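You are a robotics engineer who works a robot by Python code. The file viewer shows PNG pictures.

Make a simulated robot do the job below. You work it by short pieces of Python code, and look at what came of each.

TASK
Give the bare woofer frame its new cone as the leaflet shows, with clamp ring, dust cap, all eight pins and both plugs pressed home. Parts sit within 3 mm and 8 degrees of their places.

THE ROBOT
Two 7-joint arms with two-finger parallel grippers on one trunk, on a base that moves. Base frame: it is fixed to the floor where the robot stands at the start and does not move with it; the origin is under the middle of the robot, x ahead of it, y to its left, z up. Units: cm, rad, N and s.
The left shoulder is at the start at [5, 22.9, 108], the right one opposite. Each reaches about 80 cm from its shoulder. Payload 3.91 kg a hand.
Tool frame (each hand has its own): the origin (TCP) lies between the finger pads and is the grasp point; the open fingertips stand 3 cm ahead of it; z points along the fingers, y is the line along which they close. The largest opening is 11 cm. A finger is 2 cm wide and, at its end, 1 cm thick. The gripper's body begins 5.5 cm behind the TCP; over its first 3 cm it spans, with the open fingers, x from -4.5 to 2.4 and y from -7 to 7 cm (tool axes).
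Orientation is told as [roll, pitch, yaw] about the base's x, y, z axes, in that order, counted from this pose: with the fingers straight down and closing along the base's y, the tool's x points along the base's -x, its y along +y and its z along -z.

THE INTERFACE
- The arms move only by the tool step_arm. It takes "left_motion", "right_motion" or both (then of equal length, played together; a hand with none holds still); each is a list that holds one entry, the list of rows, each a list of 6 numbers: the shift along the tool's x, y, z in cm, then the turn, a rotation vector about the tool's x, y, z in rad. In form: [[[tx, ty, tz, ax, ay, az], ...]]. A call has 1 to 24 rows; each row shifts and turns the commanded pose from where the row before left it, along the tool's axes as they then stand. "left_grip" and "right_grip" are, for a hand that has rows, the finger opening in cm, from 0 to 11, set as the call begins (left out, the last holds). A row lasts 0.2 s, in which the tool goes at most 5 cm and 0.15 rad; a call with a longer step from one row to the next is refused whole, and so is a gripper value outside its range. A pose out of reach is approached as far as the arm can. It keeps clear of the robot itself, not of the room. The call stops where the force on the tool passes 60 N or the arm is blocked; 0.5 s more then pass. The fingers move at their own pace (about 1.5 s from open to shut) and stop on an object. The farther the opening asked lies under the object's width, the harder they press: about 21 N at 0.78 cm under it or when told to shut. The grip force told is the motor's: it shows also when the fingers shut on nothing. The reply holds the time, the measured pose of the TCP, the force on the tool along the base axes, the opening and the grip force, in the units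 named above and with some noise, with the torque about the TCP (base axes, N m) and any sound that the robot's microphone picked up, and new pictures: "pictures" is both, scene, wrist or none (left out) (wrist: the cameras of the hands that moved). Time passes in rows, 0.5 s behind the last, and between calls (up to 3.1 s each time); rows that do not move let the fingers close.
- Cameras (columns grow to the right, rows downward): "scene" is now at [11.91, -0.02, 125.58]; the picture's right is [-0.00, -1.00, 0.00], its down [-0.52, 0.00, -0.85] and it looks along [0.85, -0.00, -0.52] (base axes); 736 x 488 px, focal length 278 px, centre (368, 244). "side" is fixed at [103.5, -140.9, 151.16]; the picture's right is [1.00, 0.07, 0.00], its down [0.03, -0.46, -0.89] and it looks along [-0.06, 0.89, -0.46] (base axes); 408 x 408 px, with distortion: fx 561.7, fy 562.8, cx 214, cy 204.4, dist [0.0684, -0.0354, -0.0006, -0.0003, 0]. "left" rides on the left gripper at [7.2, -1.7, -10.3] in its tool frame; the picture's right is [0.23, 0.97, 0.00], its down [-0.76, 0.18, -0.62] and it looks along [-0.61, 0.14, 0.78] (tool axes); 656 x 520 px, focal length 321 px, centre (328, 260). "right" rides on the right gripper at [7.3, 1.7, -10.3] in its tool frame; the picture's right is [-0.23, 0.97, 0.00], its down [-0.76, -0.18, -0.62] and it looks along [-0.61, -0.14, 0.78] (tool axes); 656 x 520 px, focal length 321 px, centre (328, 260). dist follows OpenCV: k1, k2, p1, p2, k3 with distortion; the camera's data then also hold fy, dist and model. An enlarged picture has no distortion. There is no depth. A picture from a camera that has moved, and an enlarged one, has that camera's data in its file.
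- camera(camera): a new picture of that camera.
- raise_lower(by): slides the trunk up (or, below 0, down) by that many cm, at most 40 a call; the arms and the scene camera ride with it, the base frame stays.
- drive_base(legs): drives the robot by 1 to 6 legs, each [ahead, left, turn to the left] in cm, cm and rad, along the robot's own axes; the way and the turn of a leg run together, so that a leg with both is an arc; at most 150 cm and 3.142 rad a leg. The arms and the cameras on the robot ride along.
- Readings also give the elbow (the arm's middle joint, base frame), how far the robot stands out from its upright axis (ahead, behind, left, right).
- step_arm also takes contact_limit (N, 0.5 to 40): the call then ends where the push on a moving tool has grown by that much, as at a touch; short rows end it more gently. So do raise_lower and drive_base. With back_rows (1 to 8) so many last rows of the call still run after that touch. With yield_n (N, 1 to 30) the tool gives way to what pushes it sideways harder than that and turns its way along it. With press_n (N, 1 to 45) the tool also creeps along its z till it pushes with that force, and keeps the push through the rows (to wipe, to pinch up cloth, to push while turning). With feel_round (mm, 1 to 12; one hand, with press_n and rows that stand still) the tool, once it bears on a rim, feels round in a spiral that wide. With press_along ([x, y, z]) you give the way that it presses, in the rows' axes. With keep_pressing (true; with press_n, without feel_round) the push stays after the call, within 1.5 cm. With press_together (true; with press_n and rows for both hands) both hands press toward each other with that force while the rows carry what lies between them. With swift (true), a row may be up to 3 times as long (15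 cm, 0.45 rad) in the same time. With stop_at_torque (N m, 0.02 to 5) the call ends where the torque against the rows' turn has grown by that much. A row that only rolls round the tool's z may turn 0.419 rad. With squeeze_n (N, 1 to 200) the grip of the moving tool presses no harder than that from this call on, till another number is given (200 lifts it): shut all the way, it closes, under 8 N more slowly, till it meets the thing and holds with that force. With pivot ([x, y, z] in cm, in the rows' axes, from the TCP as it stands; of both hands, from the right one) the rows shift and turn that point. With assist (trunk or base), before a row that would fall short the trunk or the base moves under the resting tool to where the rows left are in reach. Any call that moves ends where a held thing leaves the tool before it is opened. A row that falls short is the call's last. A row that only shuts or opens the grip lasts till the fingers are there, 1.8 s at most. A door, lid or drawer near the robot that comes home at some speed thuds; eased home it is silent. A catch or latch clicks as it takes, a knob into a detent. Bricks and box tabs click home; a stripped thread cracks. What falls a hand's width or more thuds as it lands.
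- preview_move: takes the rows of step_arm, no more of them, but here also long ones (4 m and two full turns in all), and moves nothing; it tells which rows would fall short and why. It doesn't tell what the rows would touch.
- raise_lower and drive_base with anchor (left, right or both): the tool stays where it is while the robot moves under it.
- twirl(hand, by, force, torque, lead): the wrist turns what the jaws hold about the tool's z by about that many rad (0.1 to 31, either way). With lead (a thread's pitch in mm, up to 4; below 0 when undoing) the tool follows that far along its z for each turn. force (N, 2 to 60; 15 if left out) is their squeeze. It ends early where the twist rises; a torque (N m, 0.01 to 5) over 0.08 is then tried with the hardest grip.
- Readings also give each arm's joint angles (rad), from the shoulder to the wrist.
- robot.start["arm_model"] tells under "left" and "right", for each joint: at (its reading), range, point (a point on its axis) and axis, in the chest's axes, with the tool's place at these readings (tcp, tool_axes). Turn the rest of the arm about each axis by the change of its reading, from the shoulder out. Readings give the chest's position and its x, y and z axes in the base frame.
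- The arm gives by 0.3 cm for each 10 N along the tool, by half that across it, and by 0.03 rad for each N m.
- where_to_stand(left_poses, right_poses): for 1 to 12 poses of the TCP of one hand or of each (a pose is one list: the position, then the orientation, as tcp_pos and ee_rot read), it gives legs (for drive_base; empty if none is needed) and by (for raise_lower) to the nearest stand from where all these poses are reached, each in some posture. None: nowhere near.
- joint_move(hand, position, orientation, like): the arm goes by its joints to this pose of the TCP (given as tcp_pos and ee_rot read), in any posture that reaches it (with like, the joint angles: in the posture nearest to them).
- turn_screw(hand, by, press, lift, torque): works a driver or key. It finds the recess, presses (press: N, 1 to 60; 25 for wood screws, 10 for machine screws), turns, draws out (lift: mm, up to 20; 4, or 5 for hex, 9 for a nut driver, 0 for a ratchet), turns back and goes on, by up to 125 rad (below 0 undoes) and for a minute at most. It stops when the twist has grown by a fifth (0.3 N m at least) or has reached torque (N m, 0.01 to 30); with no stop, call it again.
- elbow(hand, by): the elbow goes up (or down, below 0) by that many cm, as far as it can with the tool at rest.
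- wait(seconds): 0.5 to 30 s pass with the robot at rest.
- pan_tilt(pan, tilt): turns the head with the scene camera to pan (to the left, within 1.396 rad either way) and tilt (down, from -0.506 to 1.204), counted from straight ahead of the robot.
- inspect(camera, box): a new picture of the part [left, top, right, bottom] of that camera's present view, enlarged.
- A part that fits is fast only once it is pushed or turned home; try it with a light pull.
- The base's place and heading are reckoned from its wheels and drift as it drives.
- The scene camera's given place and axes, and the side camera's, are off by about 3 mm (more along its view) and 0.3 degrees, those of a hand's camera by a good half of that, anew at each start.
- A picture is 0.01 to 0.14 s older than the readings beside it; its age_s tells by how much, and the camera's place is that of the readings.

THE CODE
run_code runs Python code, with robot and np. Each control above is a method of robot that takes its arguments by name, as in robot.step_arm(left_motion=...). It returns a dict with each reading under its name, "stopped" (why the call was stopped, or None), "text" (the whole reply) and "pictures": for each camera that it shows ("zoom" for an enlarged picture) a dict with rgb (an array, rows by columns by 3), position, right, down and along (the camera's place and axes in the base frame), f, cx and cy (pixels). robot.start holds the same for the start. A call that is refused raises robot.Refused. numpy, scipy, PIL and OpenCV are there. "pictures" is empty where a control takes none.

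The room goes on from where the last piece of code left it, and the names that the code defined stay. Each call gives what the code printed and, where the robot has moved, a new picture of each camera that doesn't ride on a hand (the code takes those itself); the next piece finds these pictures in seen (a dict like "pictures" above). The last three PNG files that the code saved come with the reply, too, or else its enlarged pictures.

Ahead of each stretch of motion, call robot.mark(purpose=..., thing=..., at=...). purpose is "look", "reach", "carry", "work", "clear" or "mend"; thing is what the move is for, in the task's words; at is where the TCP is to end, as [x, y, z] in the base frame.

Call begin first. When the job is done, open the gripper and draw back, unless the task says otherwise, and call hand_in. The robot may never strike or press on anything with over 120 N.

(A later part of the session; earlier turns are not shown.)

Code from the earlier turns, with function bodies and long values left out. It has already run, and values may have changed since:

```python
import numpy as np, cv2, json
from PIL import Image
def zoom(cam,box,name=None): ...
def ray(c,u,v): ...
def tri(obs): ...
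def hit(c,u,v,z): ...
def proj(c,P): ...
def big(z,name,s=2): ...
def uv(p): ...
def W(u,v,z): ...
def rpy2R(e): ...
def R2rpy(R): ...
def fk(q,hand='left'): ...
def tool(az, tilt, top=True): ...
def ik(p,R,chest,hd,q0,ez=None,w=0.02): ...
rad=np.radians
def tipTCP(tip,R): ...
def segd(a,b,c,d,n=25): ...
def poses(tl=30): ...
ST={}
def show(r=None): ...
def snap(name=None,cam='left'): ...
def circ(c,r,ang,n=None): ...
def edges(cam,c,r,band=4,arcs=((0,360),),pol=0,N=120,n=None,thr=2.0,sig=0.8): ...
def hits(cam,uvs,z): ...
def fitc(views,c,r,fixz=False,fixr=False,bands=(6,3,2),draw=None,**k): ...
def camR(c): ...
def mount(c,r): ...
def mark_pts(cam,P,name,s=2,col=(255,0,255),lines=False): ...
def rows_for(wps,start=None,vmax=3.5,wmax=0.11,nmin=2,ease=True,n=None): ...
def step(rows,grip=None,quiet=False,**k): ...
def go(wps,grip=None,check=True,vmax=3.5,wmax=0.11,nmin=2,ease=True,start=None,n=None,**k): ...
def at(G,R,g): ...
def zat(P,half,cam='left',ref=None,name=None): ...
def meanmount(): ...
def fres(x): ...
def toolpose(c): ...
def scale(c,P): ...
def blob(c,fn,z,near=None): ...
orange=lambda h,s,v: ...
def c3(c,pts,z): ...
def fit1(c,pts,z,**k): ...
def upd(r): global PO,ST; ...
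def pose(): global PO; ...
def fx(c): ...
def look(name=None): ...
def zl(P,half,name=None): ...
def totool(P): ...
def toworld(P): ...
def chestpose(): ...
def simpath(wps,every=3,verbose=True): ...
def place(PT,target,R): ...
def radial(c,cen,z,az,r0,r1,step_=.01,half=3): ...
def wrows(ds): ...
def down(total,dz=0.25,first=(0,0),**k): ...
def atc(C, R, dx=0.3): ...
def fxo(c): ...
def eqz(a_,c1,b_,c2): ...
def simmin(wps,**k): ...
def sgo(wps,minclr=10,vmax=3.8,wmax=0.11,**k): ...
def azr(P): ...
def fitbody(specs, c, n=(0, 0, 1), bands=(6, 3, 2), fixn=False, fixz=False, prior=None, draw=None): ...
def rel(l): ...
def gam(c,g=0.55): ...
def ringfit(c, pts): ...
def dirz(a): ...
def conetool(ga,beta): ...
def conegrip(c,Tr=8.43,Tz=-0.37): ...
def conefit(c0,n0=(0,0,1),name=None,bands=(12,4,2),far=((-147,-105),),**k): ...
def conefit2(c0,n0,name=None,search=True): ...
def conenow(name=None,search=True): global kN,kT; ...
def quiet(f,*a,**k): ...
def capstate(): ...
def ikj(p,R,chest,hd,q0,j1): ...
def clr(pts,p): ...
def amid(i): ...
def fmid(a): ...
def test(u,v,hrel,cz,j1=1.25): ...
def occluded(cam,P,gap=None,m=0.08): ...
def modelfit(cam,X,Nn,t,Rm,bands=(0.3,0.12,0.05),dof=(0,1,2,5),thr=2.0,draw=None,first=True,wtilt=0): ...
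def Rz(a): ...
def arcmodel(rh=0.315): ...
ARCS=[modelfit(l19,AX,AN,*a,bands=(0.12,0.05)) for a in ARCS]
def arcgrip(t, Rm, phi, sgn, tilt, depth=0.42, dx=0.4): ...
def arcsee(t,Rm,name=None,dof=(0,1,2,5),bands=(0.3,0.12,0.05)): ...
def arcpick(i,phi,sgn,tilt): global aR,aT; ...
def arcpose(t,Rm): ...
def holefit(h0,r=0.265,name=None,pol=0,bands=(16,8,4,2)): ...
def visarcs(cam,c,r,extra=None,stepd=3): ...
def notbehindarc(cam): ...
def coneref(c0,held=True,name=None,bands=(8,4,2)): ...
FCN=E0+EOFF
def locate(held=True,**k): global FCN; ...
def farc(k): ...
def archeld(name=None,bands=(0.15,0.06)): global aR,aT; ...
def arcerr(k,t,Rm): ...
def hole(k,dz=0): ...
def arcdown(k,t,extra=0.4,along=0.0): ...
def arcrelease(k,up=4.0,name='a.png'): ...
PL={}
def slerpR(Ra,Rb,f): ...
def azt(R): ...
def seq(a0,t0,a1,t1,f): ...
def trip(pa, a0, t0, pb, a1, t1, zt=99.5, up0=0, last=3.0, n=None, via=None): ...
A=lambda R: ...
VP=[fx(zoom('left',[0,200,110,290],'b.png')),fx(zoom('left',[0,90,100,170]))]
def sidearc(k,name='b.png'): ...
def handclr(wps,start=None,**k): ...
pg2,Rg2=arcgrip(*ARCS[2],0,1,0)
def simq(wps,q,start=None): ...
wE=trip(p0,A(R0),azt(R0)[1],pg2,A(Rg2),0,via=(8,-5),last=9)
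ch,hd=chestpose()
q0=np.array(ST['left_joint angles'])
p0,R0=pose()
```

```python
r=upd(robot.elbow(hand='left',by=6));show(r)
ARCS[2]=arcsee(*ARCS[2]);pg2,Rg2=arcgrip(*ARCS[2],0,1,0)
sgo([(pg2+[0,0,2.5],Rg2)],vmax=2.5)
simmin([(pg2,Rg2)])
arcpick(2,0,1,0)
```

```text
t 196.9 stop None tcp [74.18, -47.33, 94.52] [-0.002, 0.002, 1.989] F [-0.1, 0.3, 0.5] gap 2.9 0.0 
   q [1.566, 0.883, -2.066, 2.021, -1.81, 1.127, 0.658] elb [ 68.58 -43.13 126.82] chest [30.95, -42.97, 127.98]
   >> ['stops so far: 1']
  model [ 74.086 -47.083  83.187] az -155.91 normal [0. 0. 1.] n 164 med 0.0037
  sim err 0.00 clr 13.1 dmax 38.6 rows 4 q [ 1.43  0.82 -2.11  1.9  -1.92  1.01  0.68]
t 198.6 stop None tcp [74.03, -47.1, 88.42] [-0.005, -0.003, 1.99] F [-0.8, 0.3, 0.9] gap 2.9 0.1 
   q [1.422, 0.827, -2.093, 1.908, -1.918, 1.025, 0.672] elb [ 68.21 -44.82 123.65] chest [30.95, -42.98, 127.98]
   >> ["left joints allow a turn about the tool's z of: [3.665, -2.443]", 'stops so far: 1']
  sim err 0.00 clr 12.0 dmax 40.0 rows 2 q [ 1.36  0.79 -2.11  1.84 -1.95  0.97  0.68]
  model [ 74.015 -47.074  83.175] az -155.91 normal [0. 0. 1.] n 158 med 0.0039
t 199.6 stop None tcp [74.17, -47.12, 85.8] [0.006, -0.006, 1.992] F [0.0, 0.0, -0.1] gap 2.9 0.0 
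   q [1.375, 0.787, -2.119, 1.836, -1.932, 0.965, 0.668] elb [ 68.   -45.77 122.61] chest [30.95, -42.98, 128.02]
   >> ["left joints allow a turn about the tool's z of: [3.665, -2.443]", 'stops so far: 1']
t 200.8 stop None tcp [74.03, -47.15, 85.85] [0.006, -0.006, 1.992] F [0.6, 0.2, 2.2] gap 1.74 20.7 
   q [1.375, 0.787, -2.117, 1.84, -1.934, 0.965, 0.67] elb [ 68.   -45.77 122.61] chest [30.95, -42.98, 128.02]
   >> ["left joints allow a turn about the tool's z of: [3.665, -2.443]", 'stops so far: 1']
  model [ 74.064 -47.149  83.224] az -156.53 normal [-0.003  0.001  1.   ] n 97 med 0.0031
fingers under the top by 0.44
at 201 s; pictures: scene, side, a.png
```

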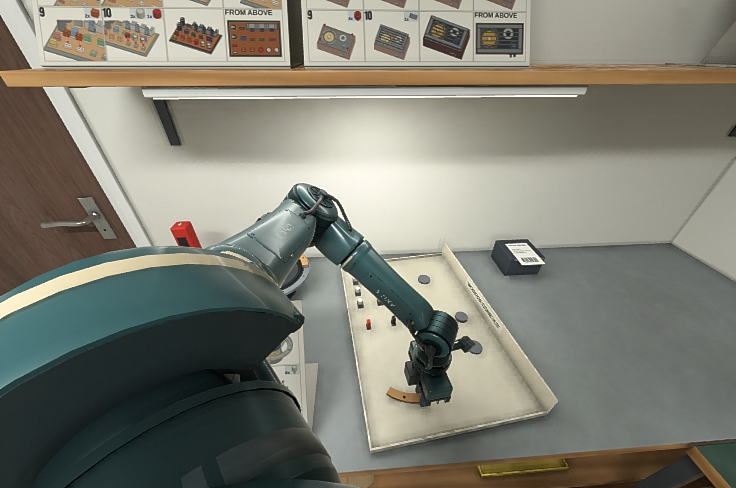

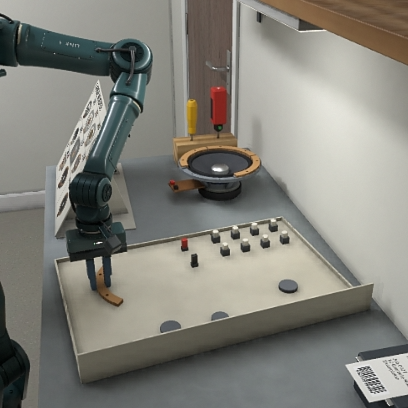

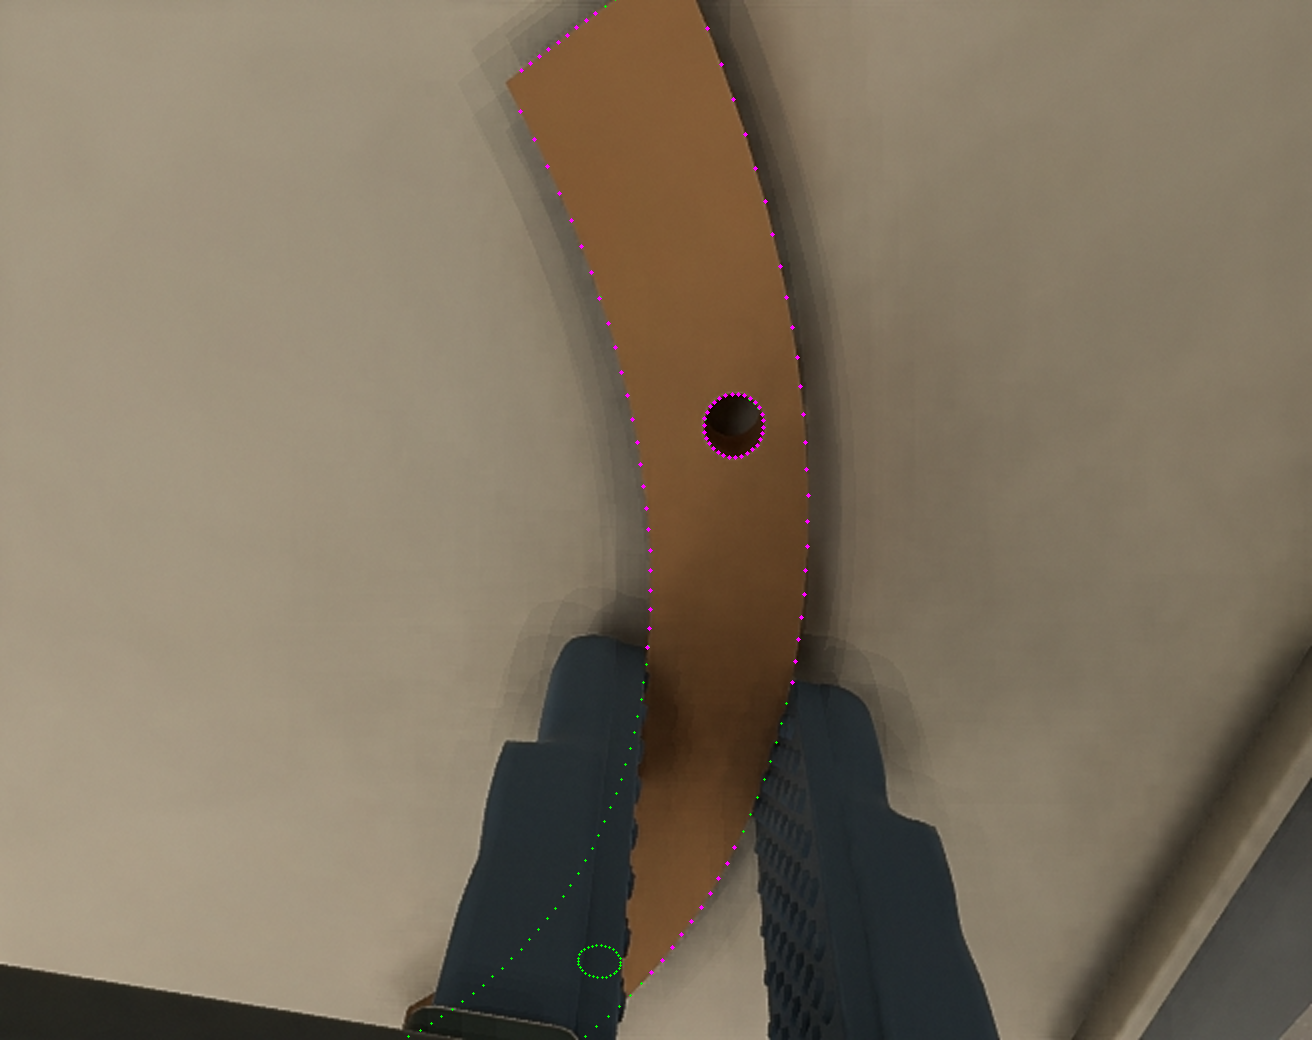

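```python
pp,Rp=arcpose(*farc(2));p0,R0=pose()
robot.mark(purpose='carry',thing='gasket arc',at=list(pp))
w=trip(p0,A(R0),0,pp,A(Rp),0,up0=4,last=2.0,via=(5,-2),zt=99);w[-1]=(w[-1][0],Rp)
assert handclr(w)>7
sgo(w)
locate(name='b.png');t,Rm=archeld('a.png');arcerr(2,t,Rm);look('l.png');print(FCN)
```

```text
hand clearance: leaflet 11.3, drivers 23.2, deepest u 94.1
  sim err 0.00 clr 12.8 dmax 50.0 rows 17 q [ 1.66  1.62 -2.08  1.36 -1.47  1.16 -0.01]
t 204.7 stop None tcp [92.65, -8.98, 96.08] [0.01, -0.006, 2.799] F [0.1, -0.7, 0.5] gap 1.73 21.5 
   q [1.496, 1.623, -1.941, 1.361, -1.457, 1.143, -0.016] elb [ 62.61 -21.67 127.25] chest [30.78, -42.77, 128.19]
   >> ["left joints allow a turn about the tool's z of: [2.967, -2.967]", 'stops so far: 1']
  body [96.307  0.087 90.647] normal [0. 0. 1.] n [65] med 0.0046
  model [92.71  -9.007 93.466] az -110.19 normal [-0.002  0.001  1.   ] n 97 med 0.0028
  hole errors (radial, along, up): [array([-0.193, -0.237,  1.779]), array([-0.201, -0.237,  1.799])]
[96.31459089  0.07997141 90.87721608]
at 205 s; pictures: scene, side, b.png, a.png, l.png
```

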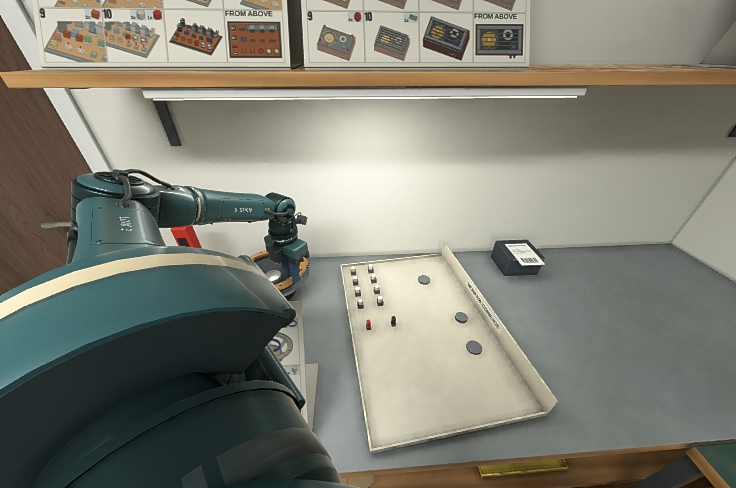

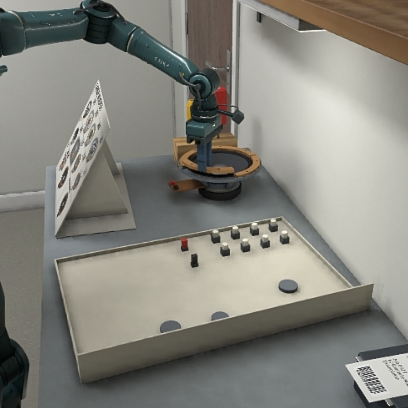

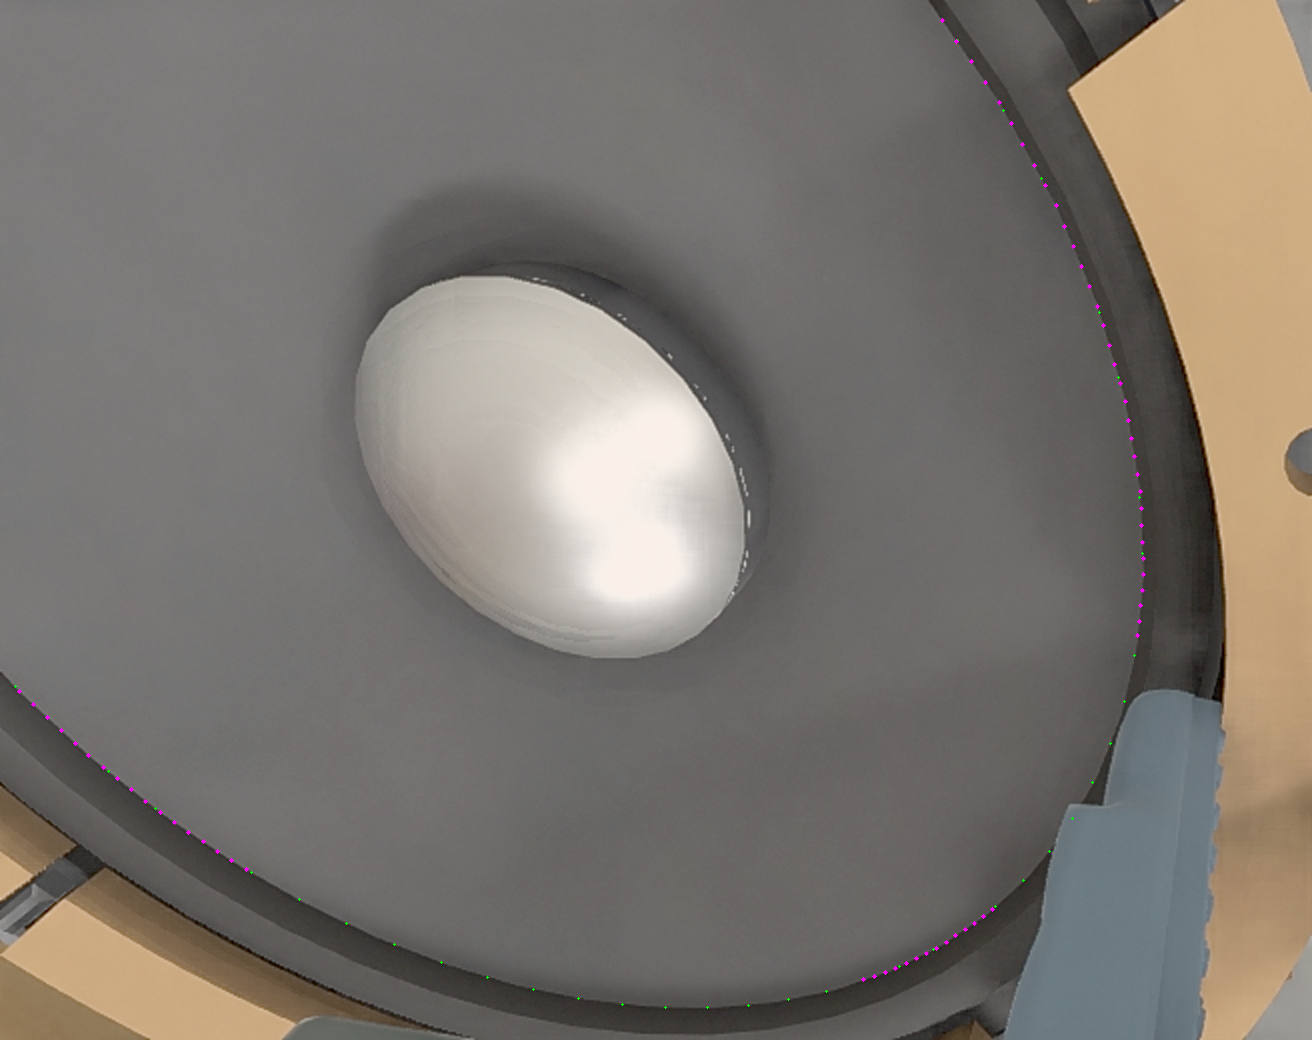

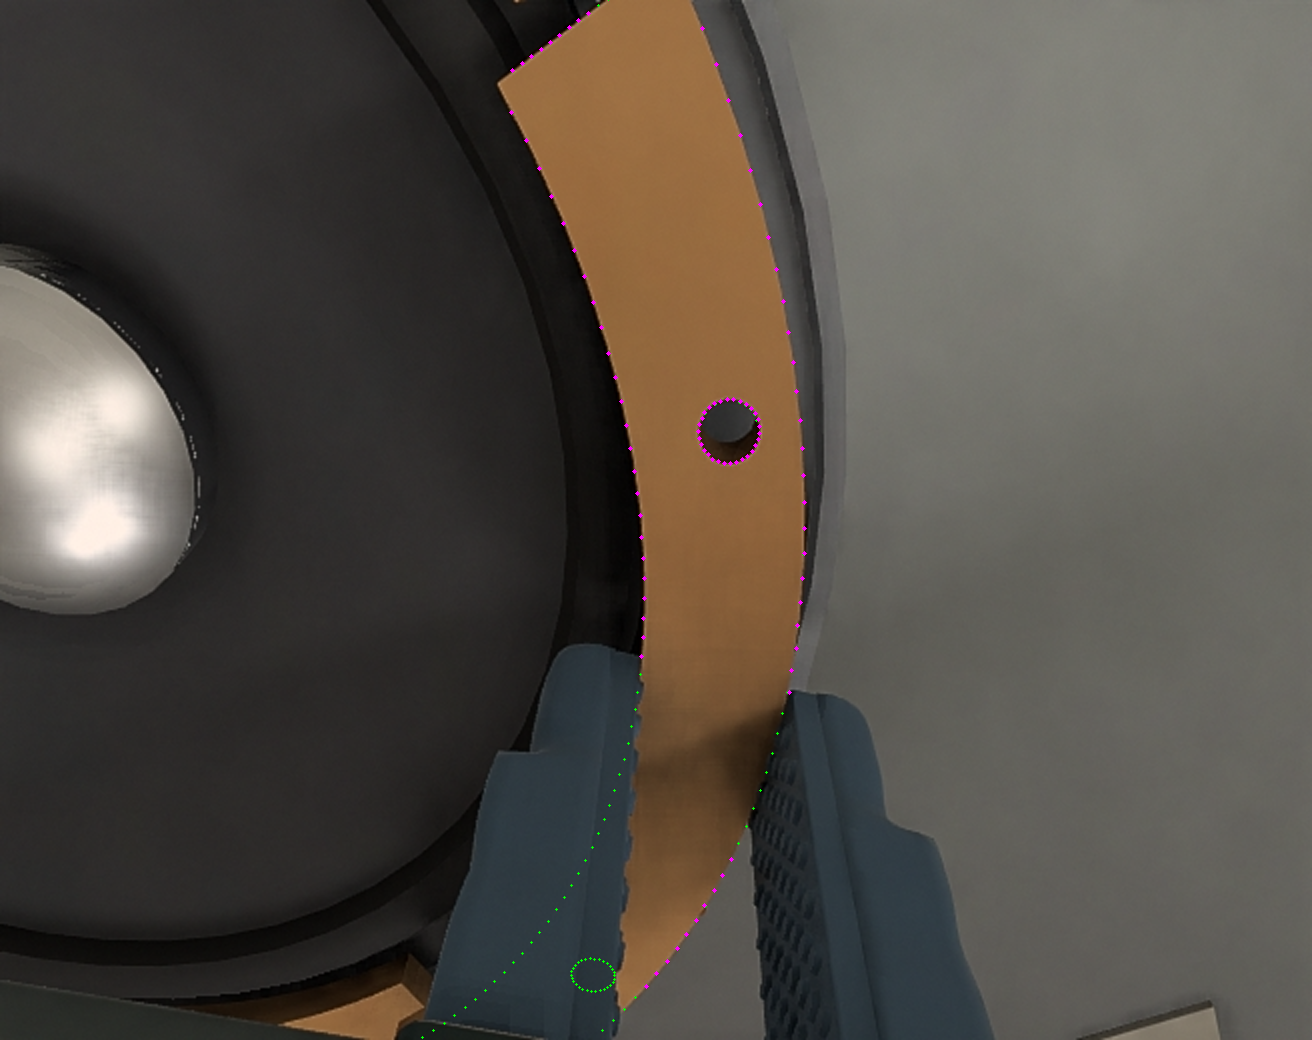

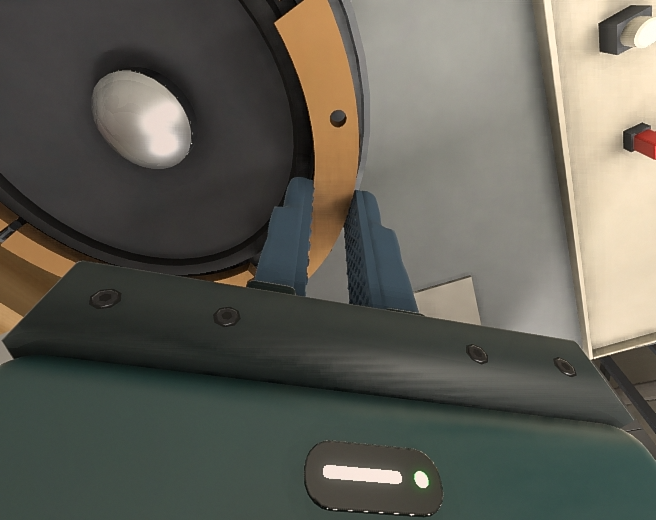

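```python
VP.append(fx(zoom('left',[590,0,656,70])))
pp,Rp=arcpose(*farc(2))
go([(pp+[0,0,0.65],Rp)],vmax=0.8)
locate();t,Rm=archeld('a.png');arcerr(2,t,Rm)
```

```text
t 205.5 stop None tcp [92.81, -9.23, 94.88] [0.01, -0.006, 2.799] F [-0.1, 0.6, 0.2] gap 1.73 20.8 
   q [1.473, 1.597, -1.958, 1.342, -1.44, 1.105, -0.017] elb [ 63.06 -22.33 127.34] chest [30.78, -42.77, 128.19]
   >> ["left joints allow a turn about the tool's z of: [2.967, -2.967]", 'stops so far: 1']
  body [96.29   0.116 90.603] normal [0. 0. 1.] n [40] med 0.0041
  model [92.875 -9.279 92.355] az -110.24 normal [-0.003 -0.002  1.   ] n 97 med 0.0027
  hole errors (radial, along, up): [array([0.023, 0.038, 0.716]), array([0.022, 0.038, 0.733])]
at 206 s; pictures: scene, side, a.png
```

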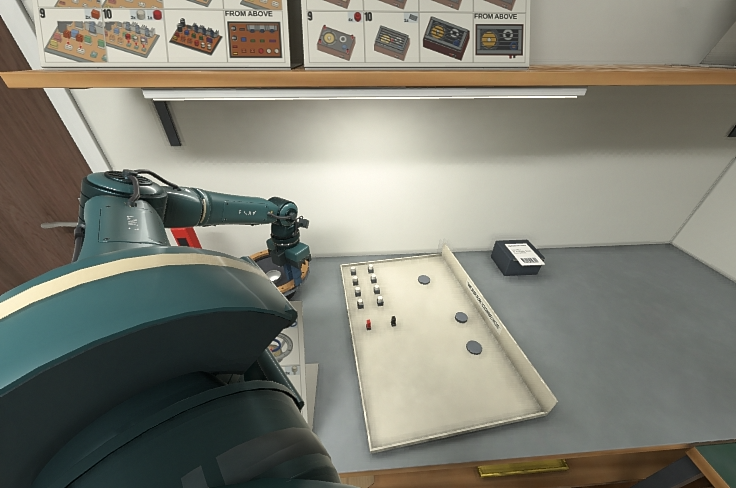

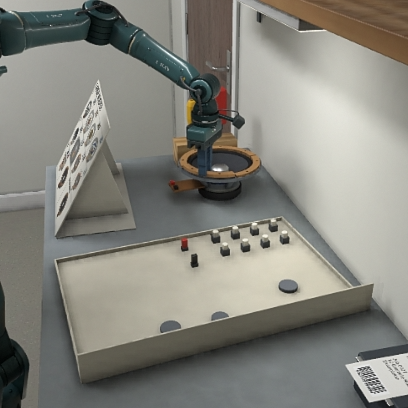

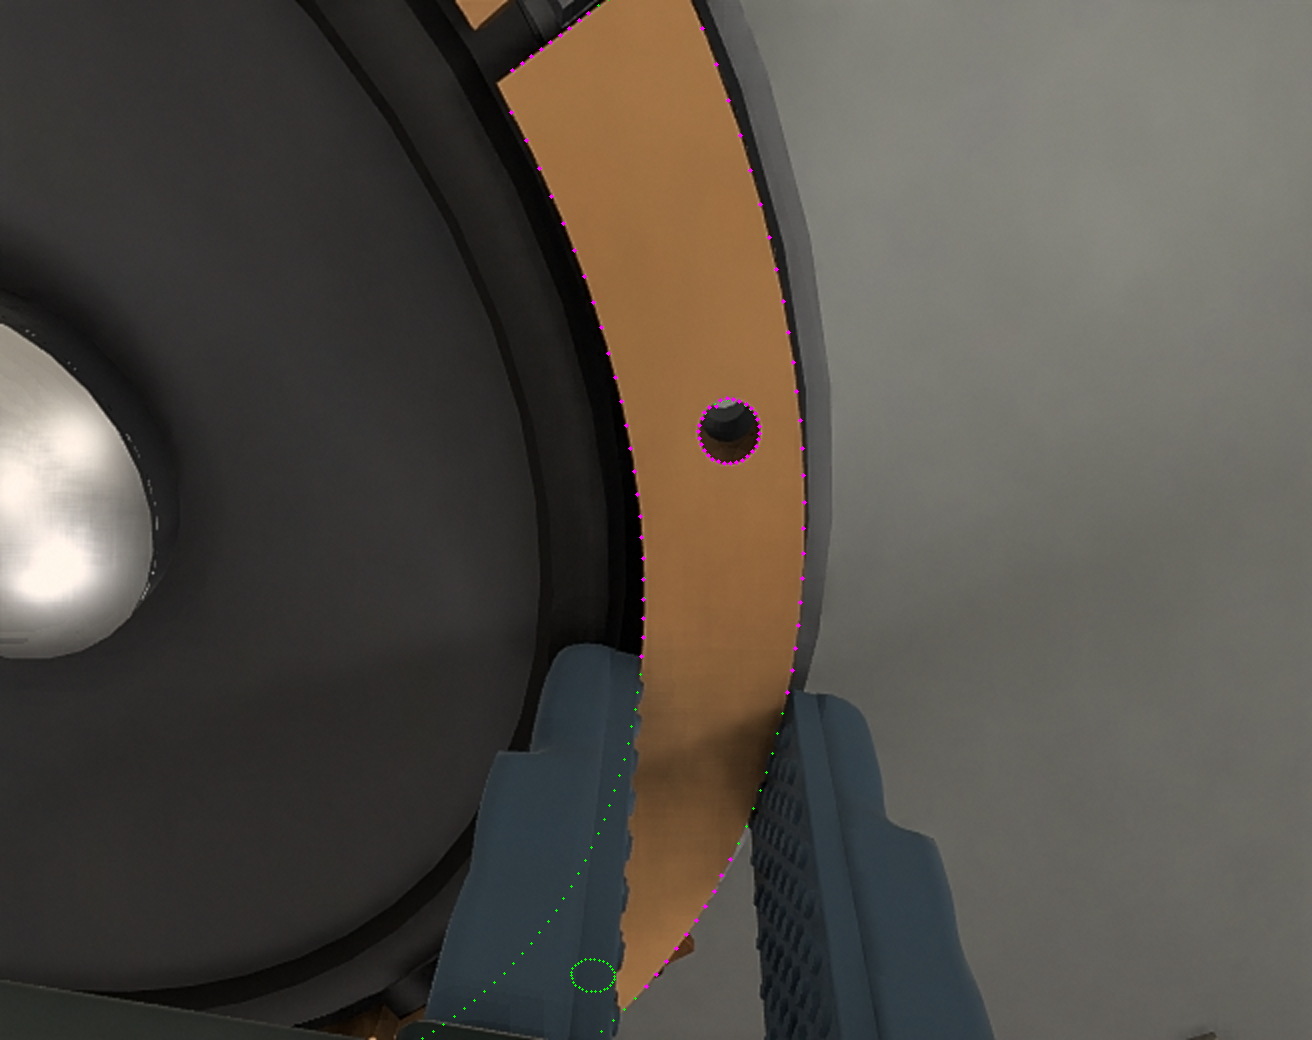

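```python
t,Rm=arcdown(2,t)
z=zl(hole(6,0.6),1.0,'b.png')
```

```text
t 207.5 stop stopped in row 7 (left hand): the force on the tool changed by as much as was asked; the commanded pose now lies on the row's line, as far along as the tool got tcp [92.73, -9.31, 94.12] [0.01, -0.006, 2.799] F [-0.3, 0.4, 0.1] gap 1.73 21.5 
   q [1.457, 1.587, -1.967, 1.332, -1.428, 1.082, -0.021] elb [ 63.24 -22.52 127.43] chest [30.77, -42.77, 128.19]
   >> ["left joints allow a turn about the tool's z of: [2.967, -2.967]", 'stops so far: 1', "stopped in row 7 (left hand): the force on the tool changed by as much as was asked; the commanded pose now lies on the row's line, as far along as the tool got"]
  body [96.282  0.07  90.61 ] normal [0. 0. 1.] n [34] med 0.0027
  model [92.845 -9.313 91.628] az -110.19 normal [-0.004  0.001  1.   ] n 97 med 0.0032
  hole errors (radial, along, up): [array([ 0.023,  0.013, -0.028]), array([0.015, 0.013, 0.003])]
at 208 s; pictures: scene, side, a.png, b.png
```

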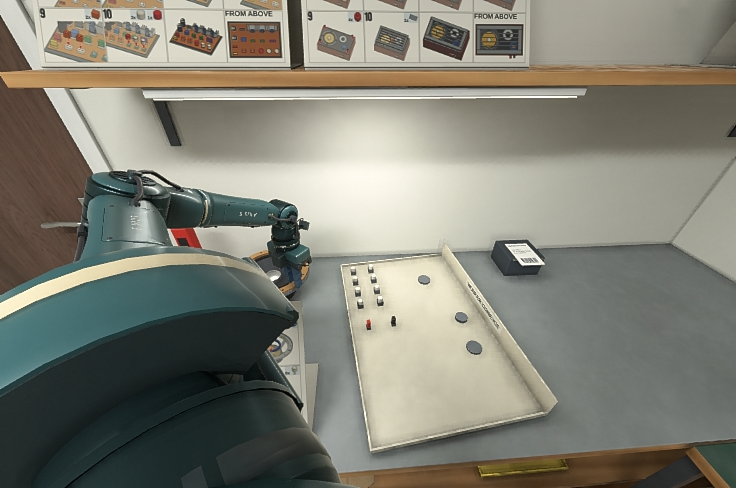

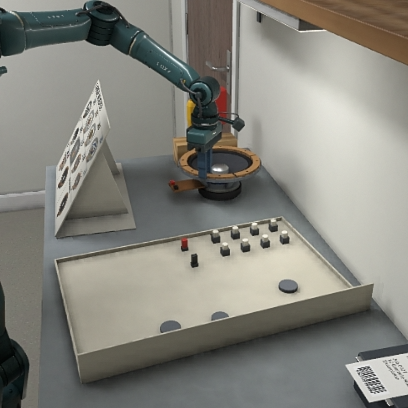

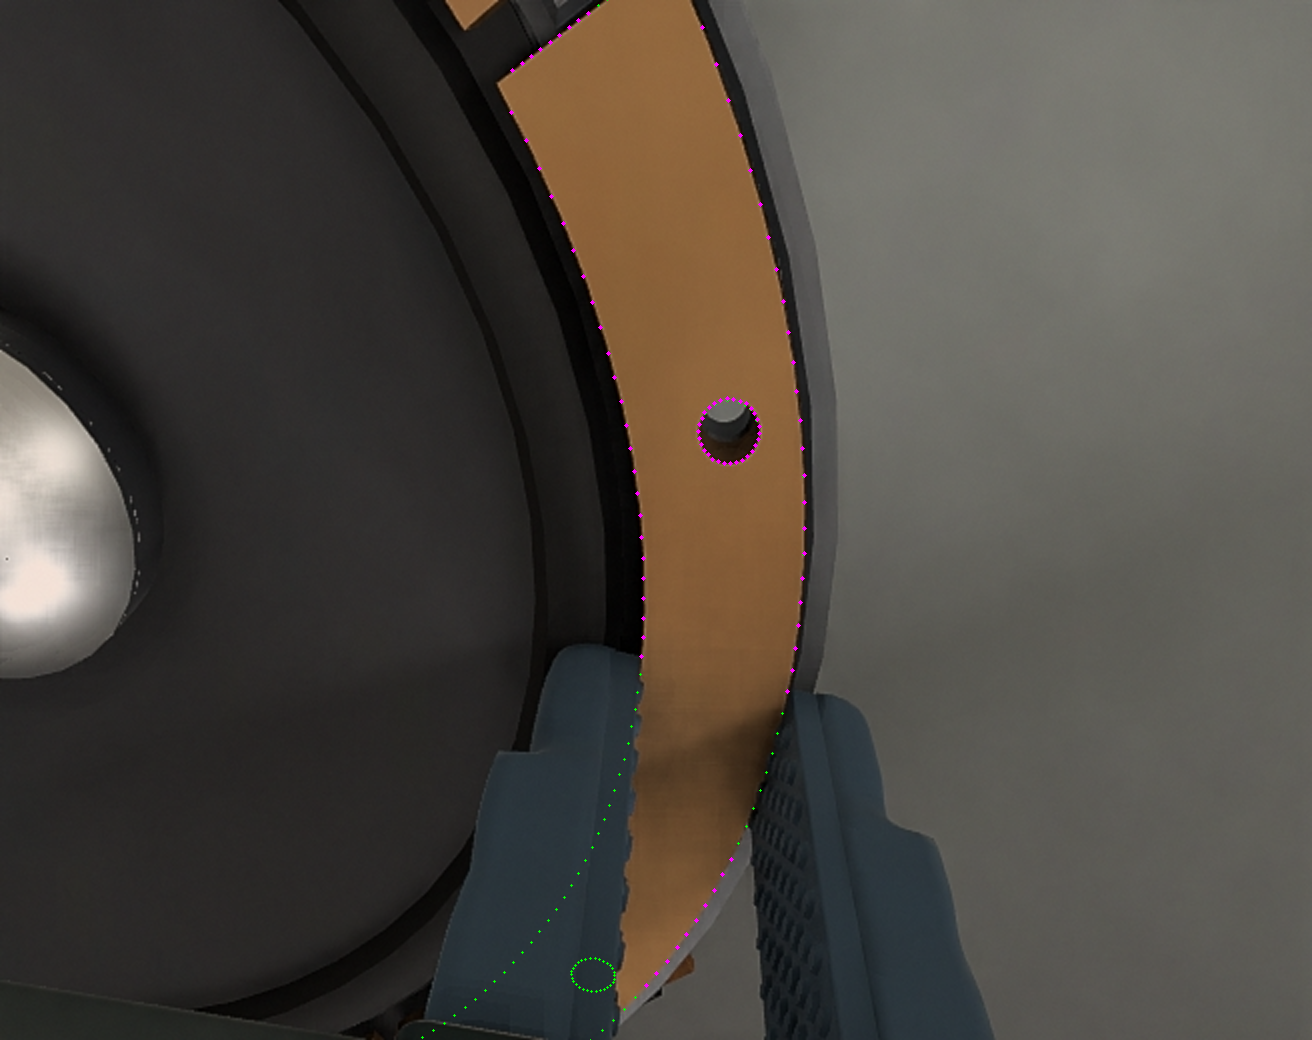

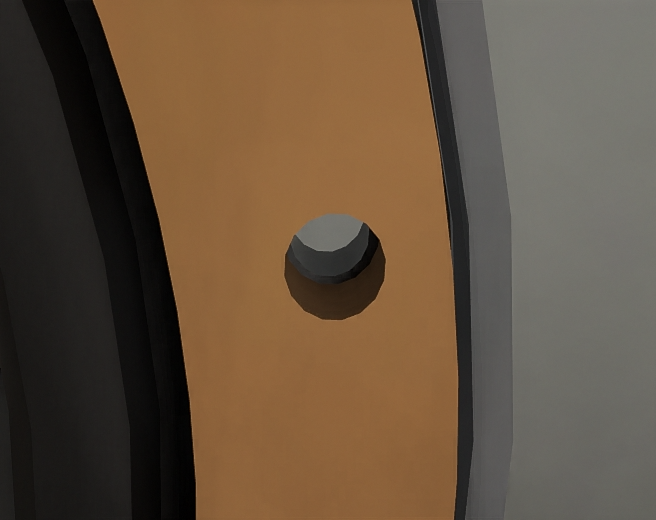

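```python
PL[2]=arcrelease(2,name=None);sidearc(2,'a.png')
s=zoom('side',[205,205,295,295]);big(s,'b.png')
s2=zoom('side',[205,222,240,257]);big(s2,'c.png')
```

```text
body [96.173  0.055 90.588] normal [0. 0. 1.] n [120] med 0.0041
  model [92.742 -9.344 91.649] az -110.12 normal [-0.008 -0.011  1.   ] n 128 med 0.0045
  hole errors (radial, along, up): [array([0.041, 0.023, 0.023]), array([0.023, 0.023, 0.055])]
  model [92.096 -9.323 91.872] az -110.25 normal [0. 0. 1.] n 204 med 0.0098
  model [92.096 -9.323 91.869] az -110.25 normal [-0.004 -0.003  1.   ] n 204 med 0.0053
  vs expected [ 0.076  0.    -0.031]
at 209 s; pictures: scene, side, a.png, b.png, c.png
```

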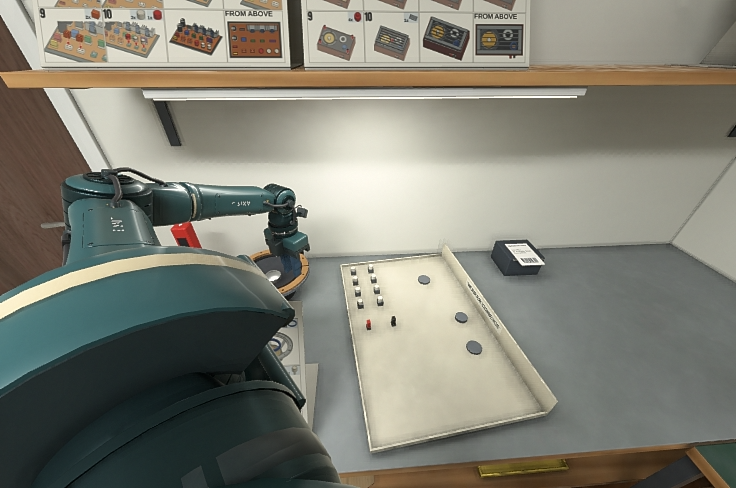

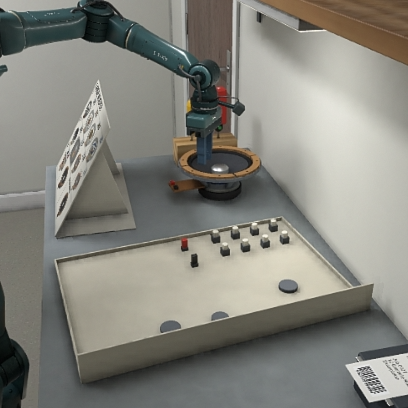

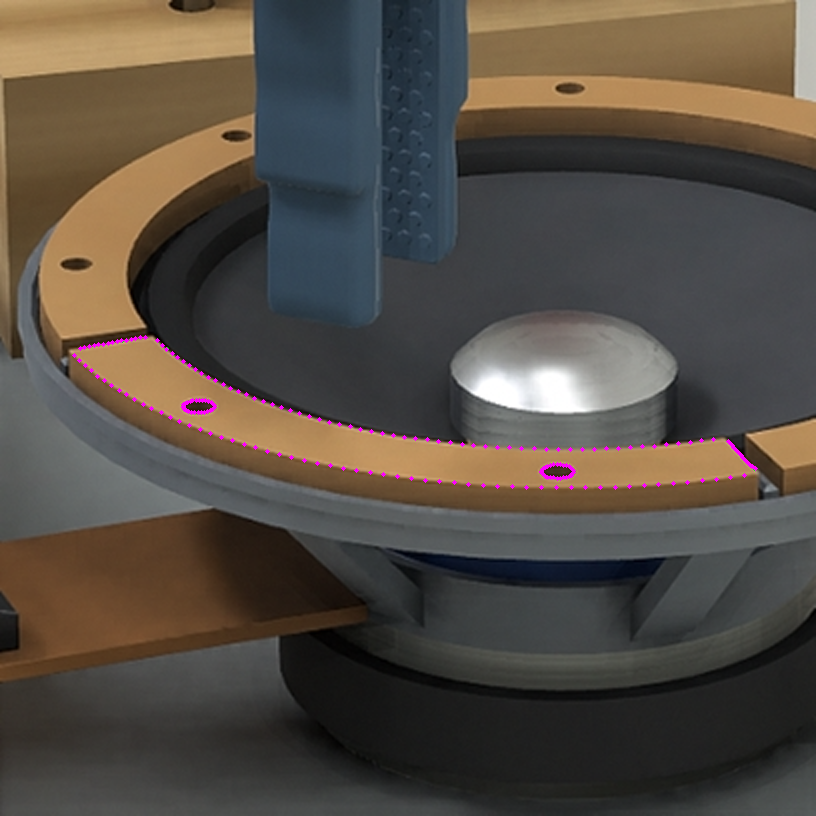

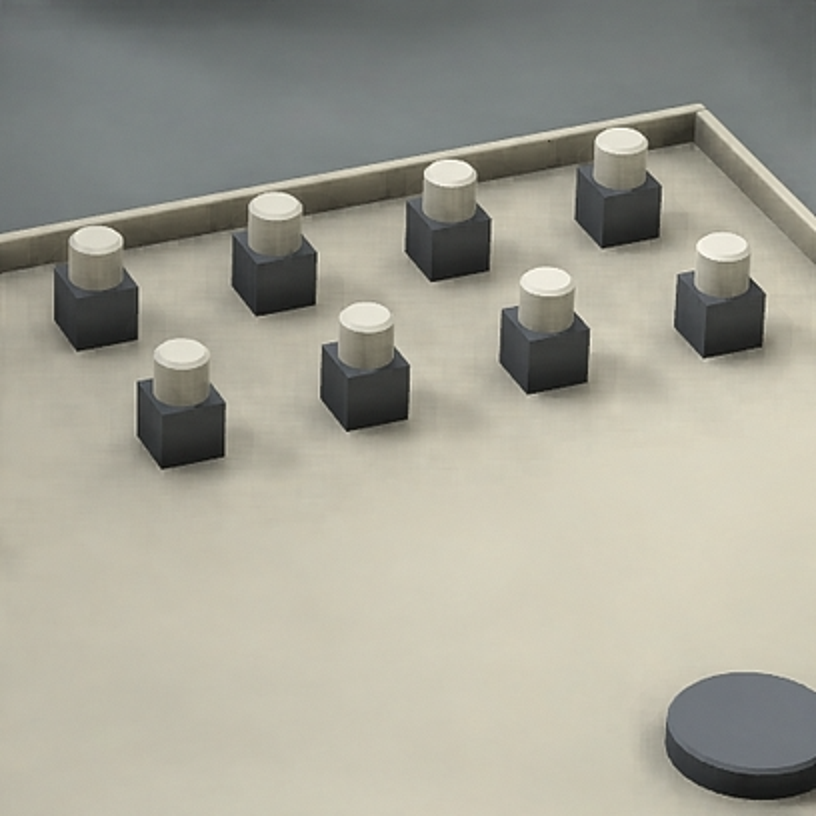

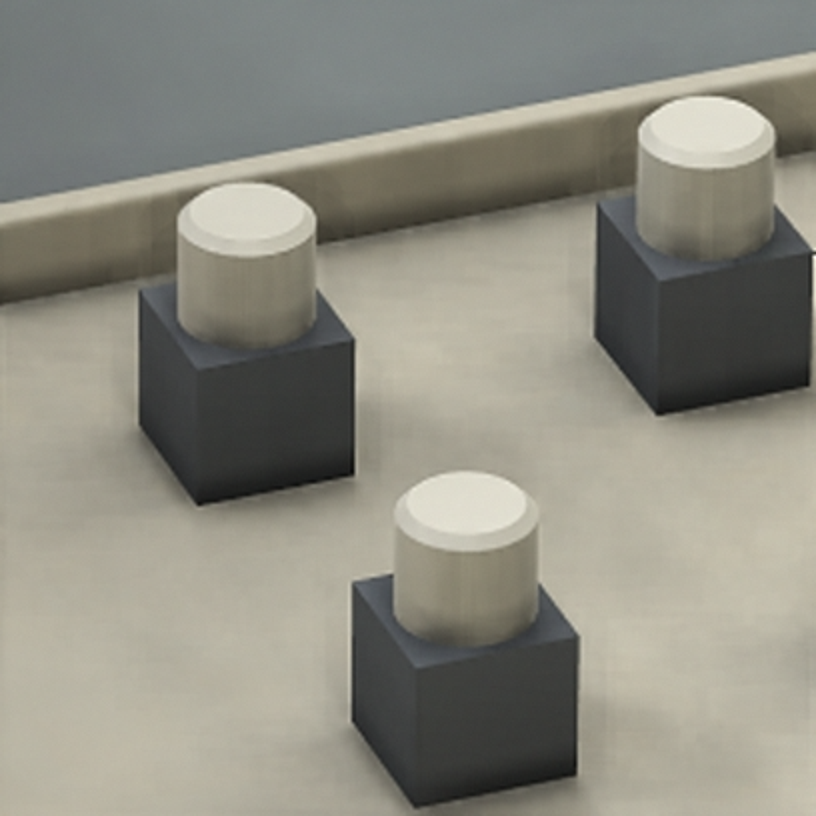

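```python
side_px=np.array([(97,238),(275,204),(450,171),(621,139),(182,351),(366,314),(547,279),(723,244)])/2
PINS=np.array([hit(s,a,b,85.55) for a,b in side_px])+[0.72,0,-0.25];print(PINS.round(2))
look('l.png')
```

```text
[[ 96.88 -27.33  85.3 ]
 [101.39 -25.25  85.3 ]
 [105.93 -23.17  85.3 ]
 [110.47 -21.11  85.3 ]
 [ 99.35 -32.77  85.3 ]
 [103.86 -30.67  85.3 ]
 [108.41 -28.63  85.3 ]
 [112.94 -26.54  85.3 ]]
at 209 s; pictures: l.png
```

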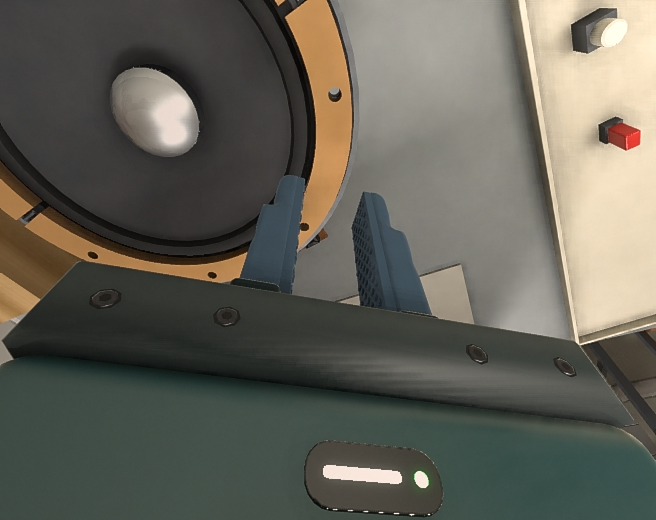

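```python
v1=fx(zoom('left',[550,0,650,80]));VP.append(fx(zoom('left',[570,100,656,168],'b.png')))
im=cv2.resize(v1['rgb'],None,fx=2,fy=2,interpolation=cv2.INTER_CUBIC).copy()
for dz,r_ in[(0,.6),(-.1,.7),(-1.2,.7)]:
    for q in proj(v1,circ(PINS[0]+[0,0,dz],r_,np.radians(np.arange(0,360,10)))): cv2.circle(im,(int(q[0]*2),int(q[1]*2)),2,(0,200,0),-1)
Image.fromarray(im).save('a.png')
```

```text
at 209 s; pictures: b.png, a.png
```

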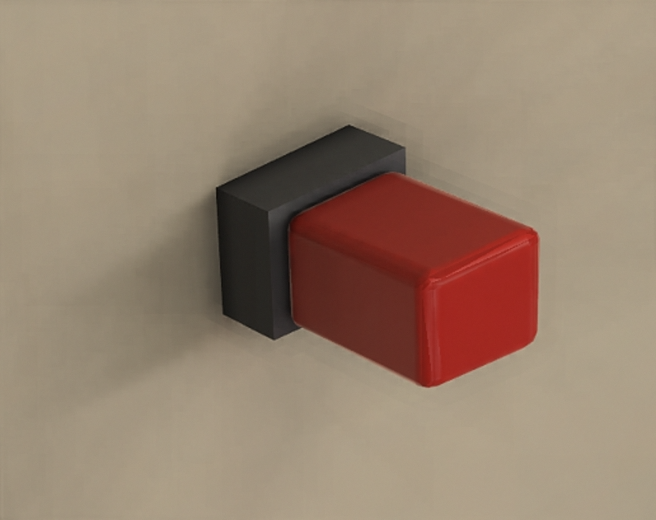

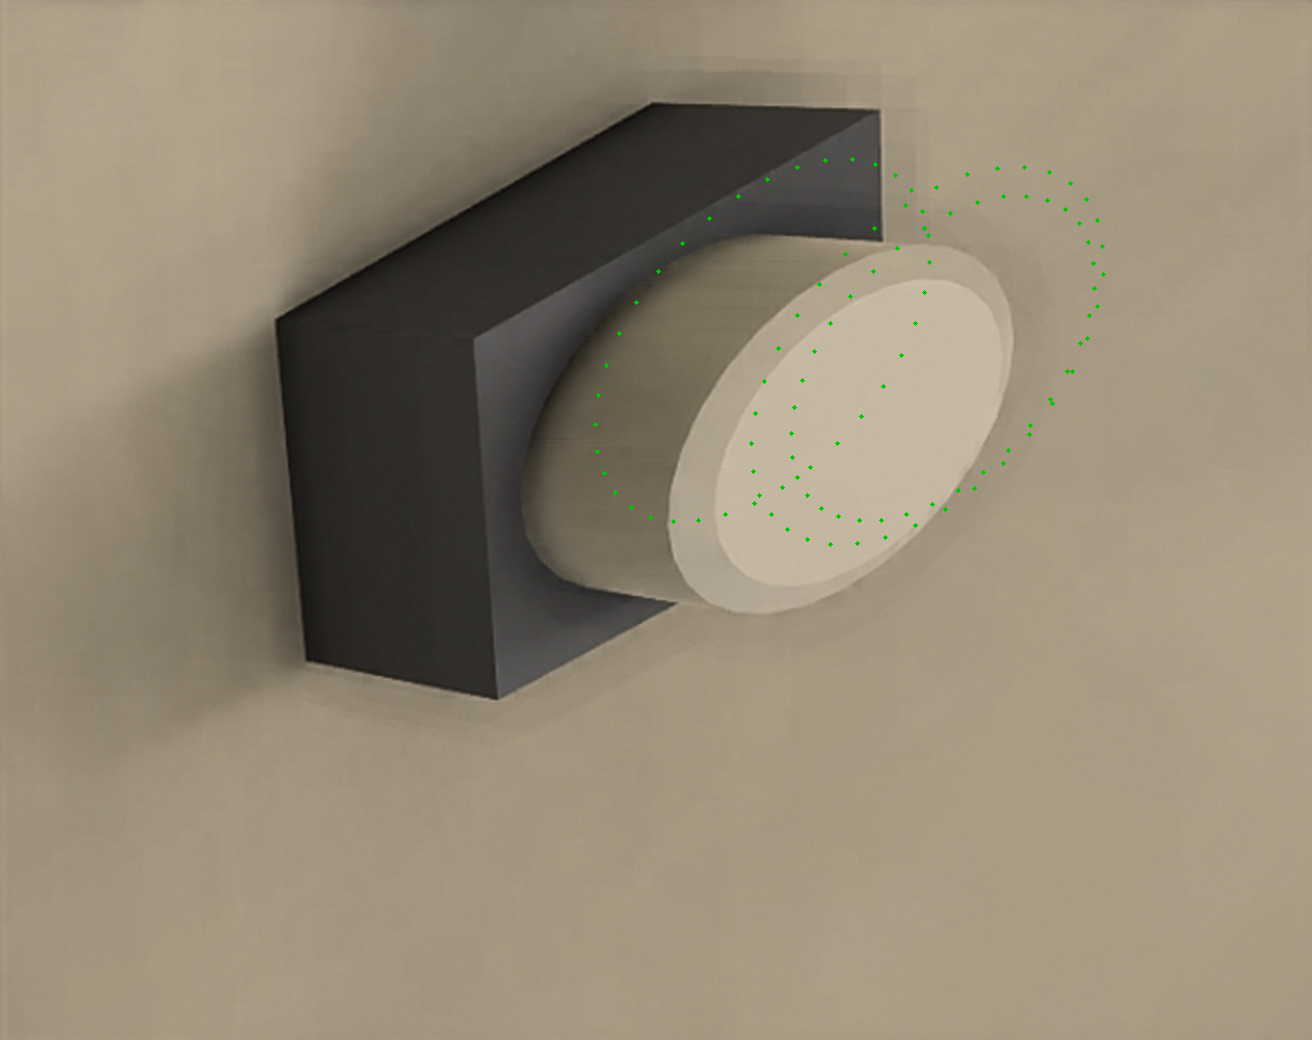

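```python
sc=dict(s);sc['position']=np.array(s['position'])+[0.72,0,-0.25]
P,e=tri([(v1,430,217),(sc,97/2,238/2)]);print(P,e)
c,r_=fitc([v1],P,0.58,fixz=True,bands=(8,4,2),N=60)
c2,r2=fitc([v1],P-[0,0,.12],0.69,fixz=True,bands=(5,3,2),N=60,draw='a.png')
for px in [(475,338),(880,110),(498,699)]: print(hit(v1,px[0]/2,px[1]/2,84.1).round(2))
for px in [(276,320),(653,102),(306,661)]: print(hit(v1,px[0]/2,px[1]/2,82.42).round(2))
```

```text
[ 96.75 -27.14  85.21] [0.12, 0.12]
  circle [ 96.641 -27.154  85.21 ] r 0.595 n [40] med res 0.005
  circle [ 96.724 -27.161  85.09 ] r 0.709 n [19] med res 0.007
[ 97.06 -25.96  84.1 ]
[ 97.75 -27.5   84.1 ]
[ 95.52 -26.64  84.1 ]
[ 97.04 -26.01  82.42]
[ 97.75 -27.56  82.42]
[ 95.5  -26.7   82.42]
at 209 s; pictures: a.png
```

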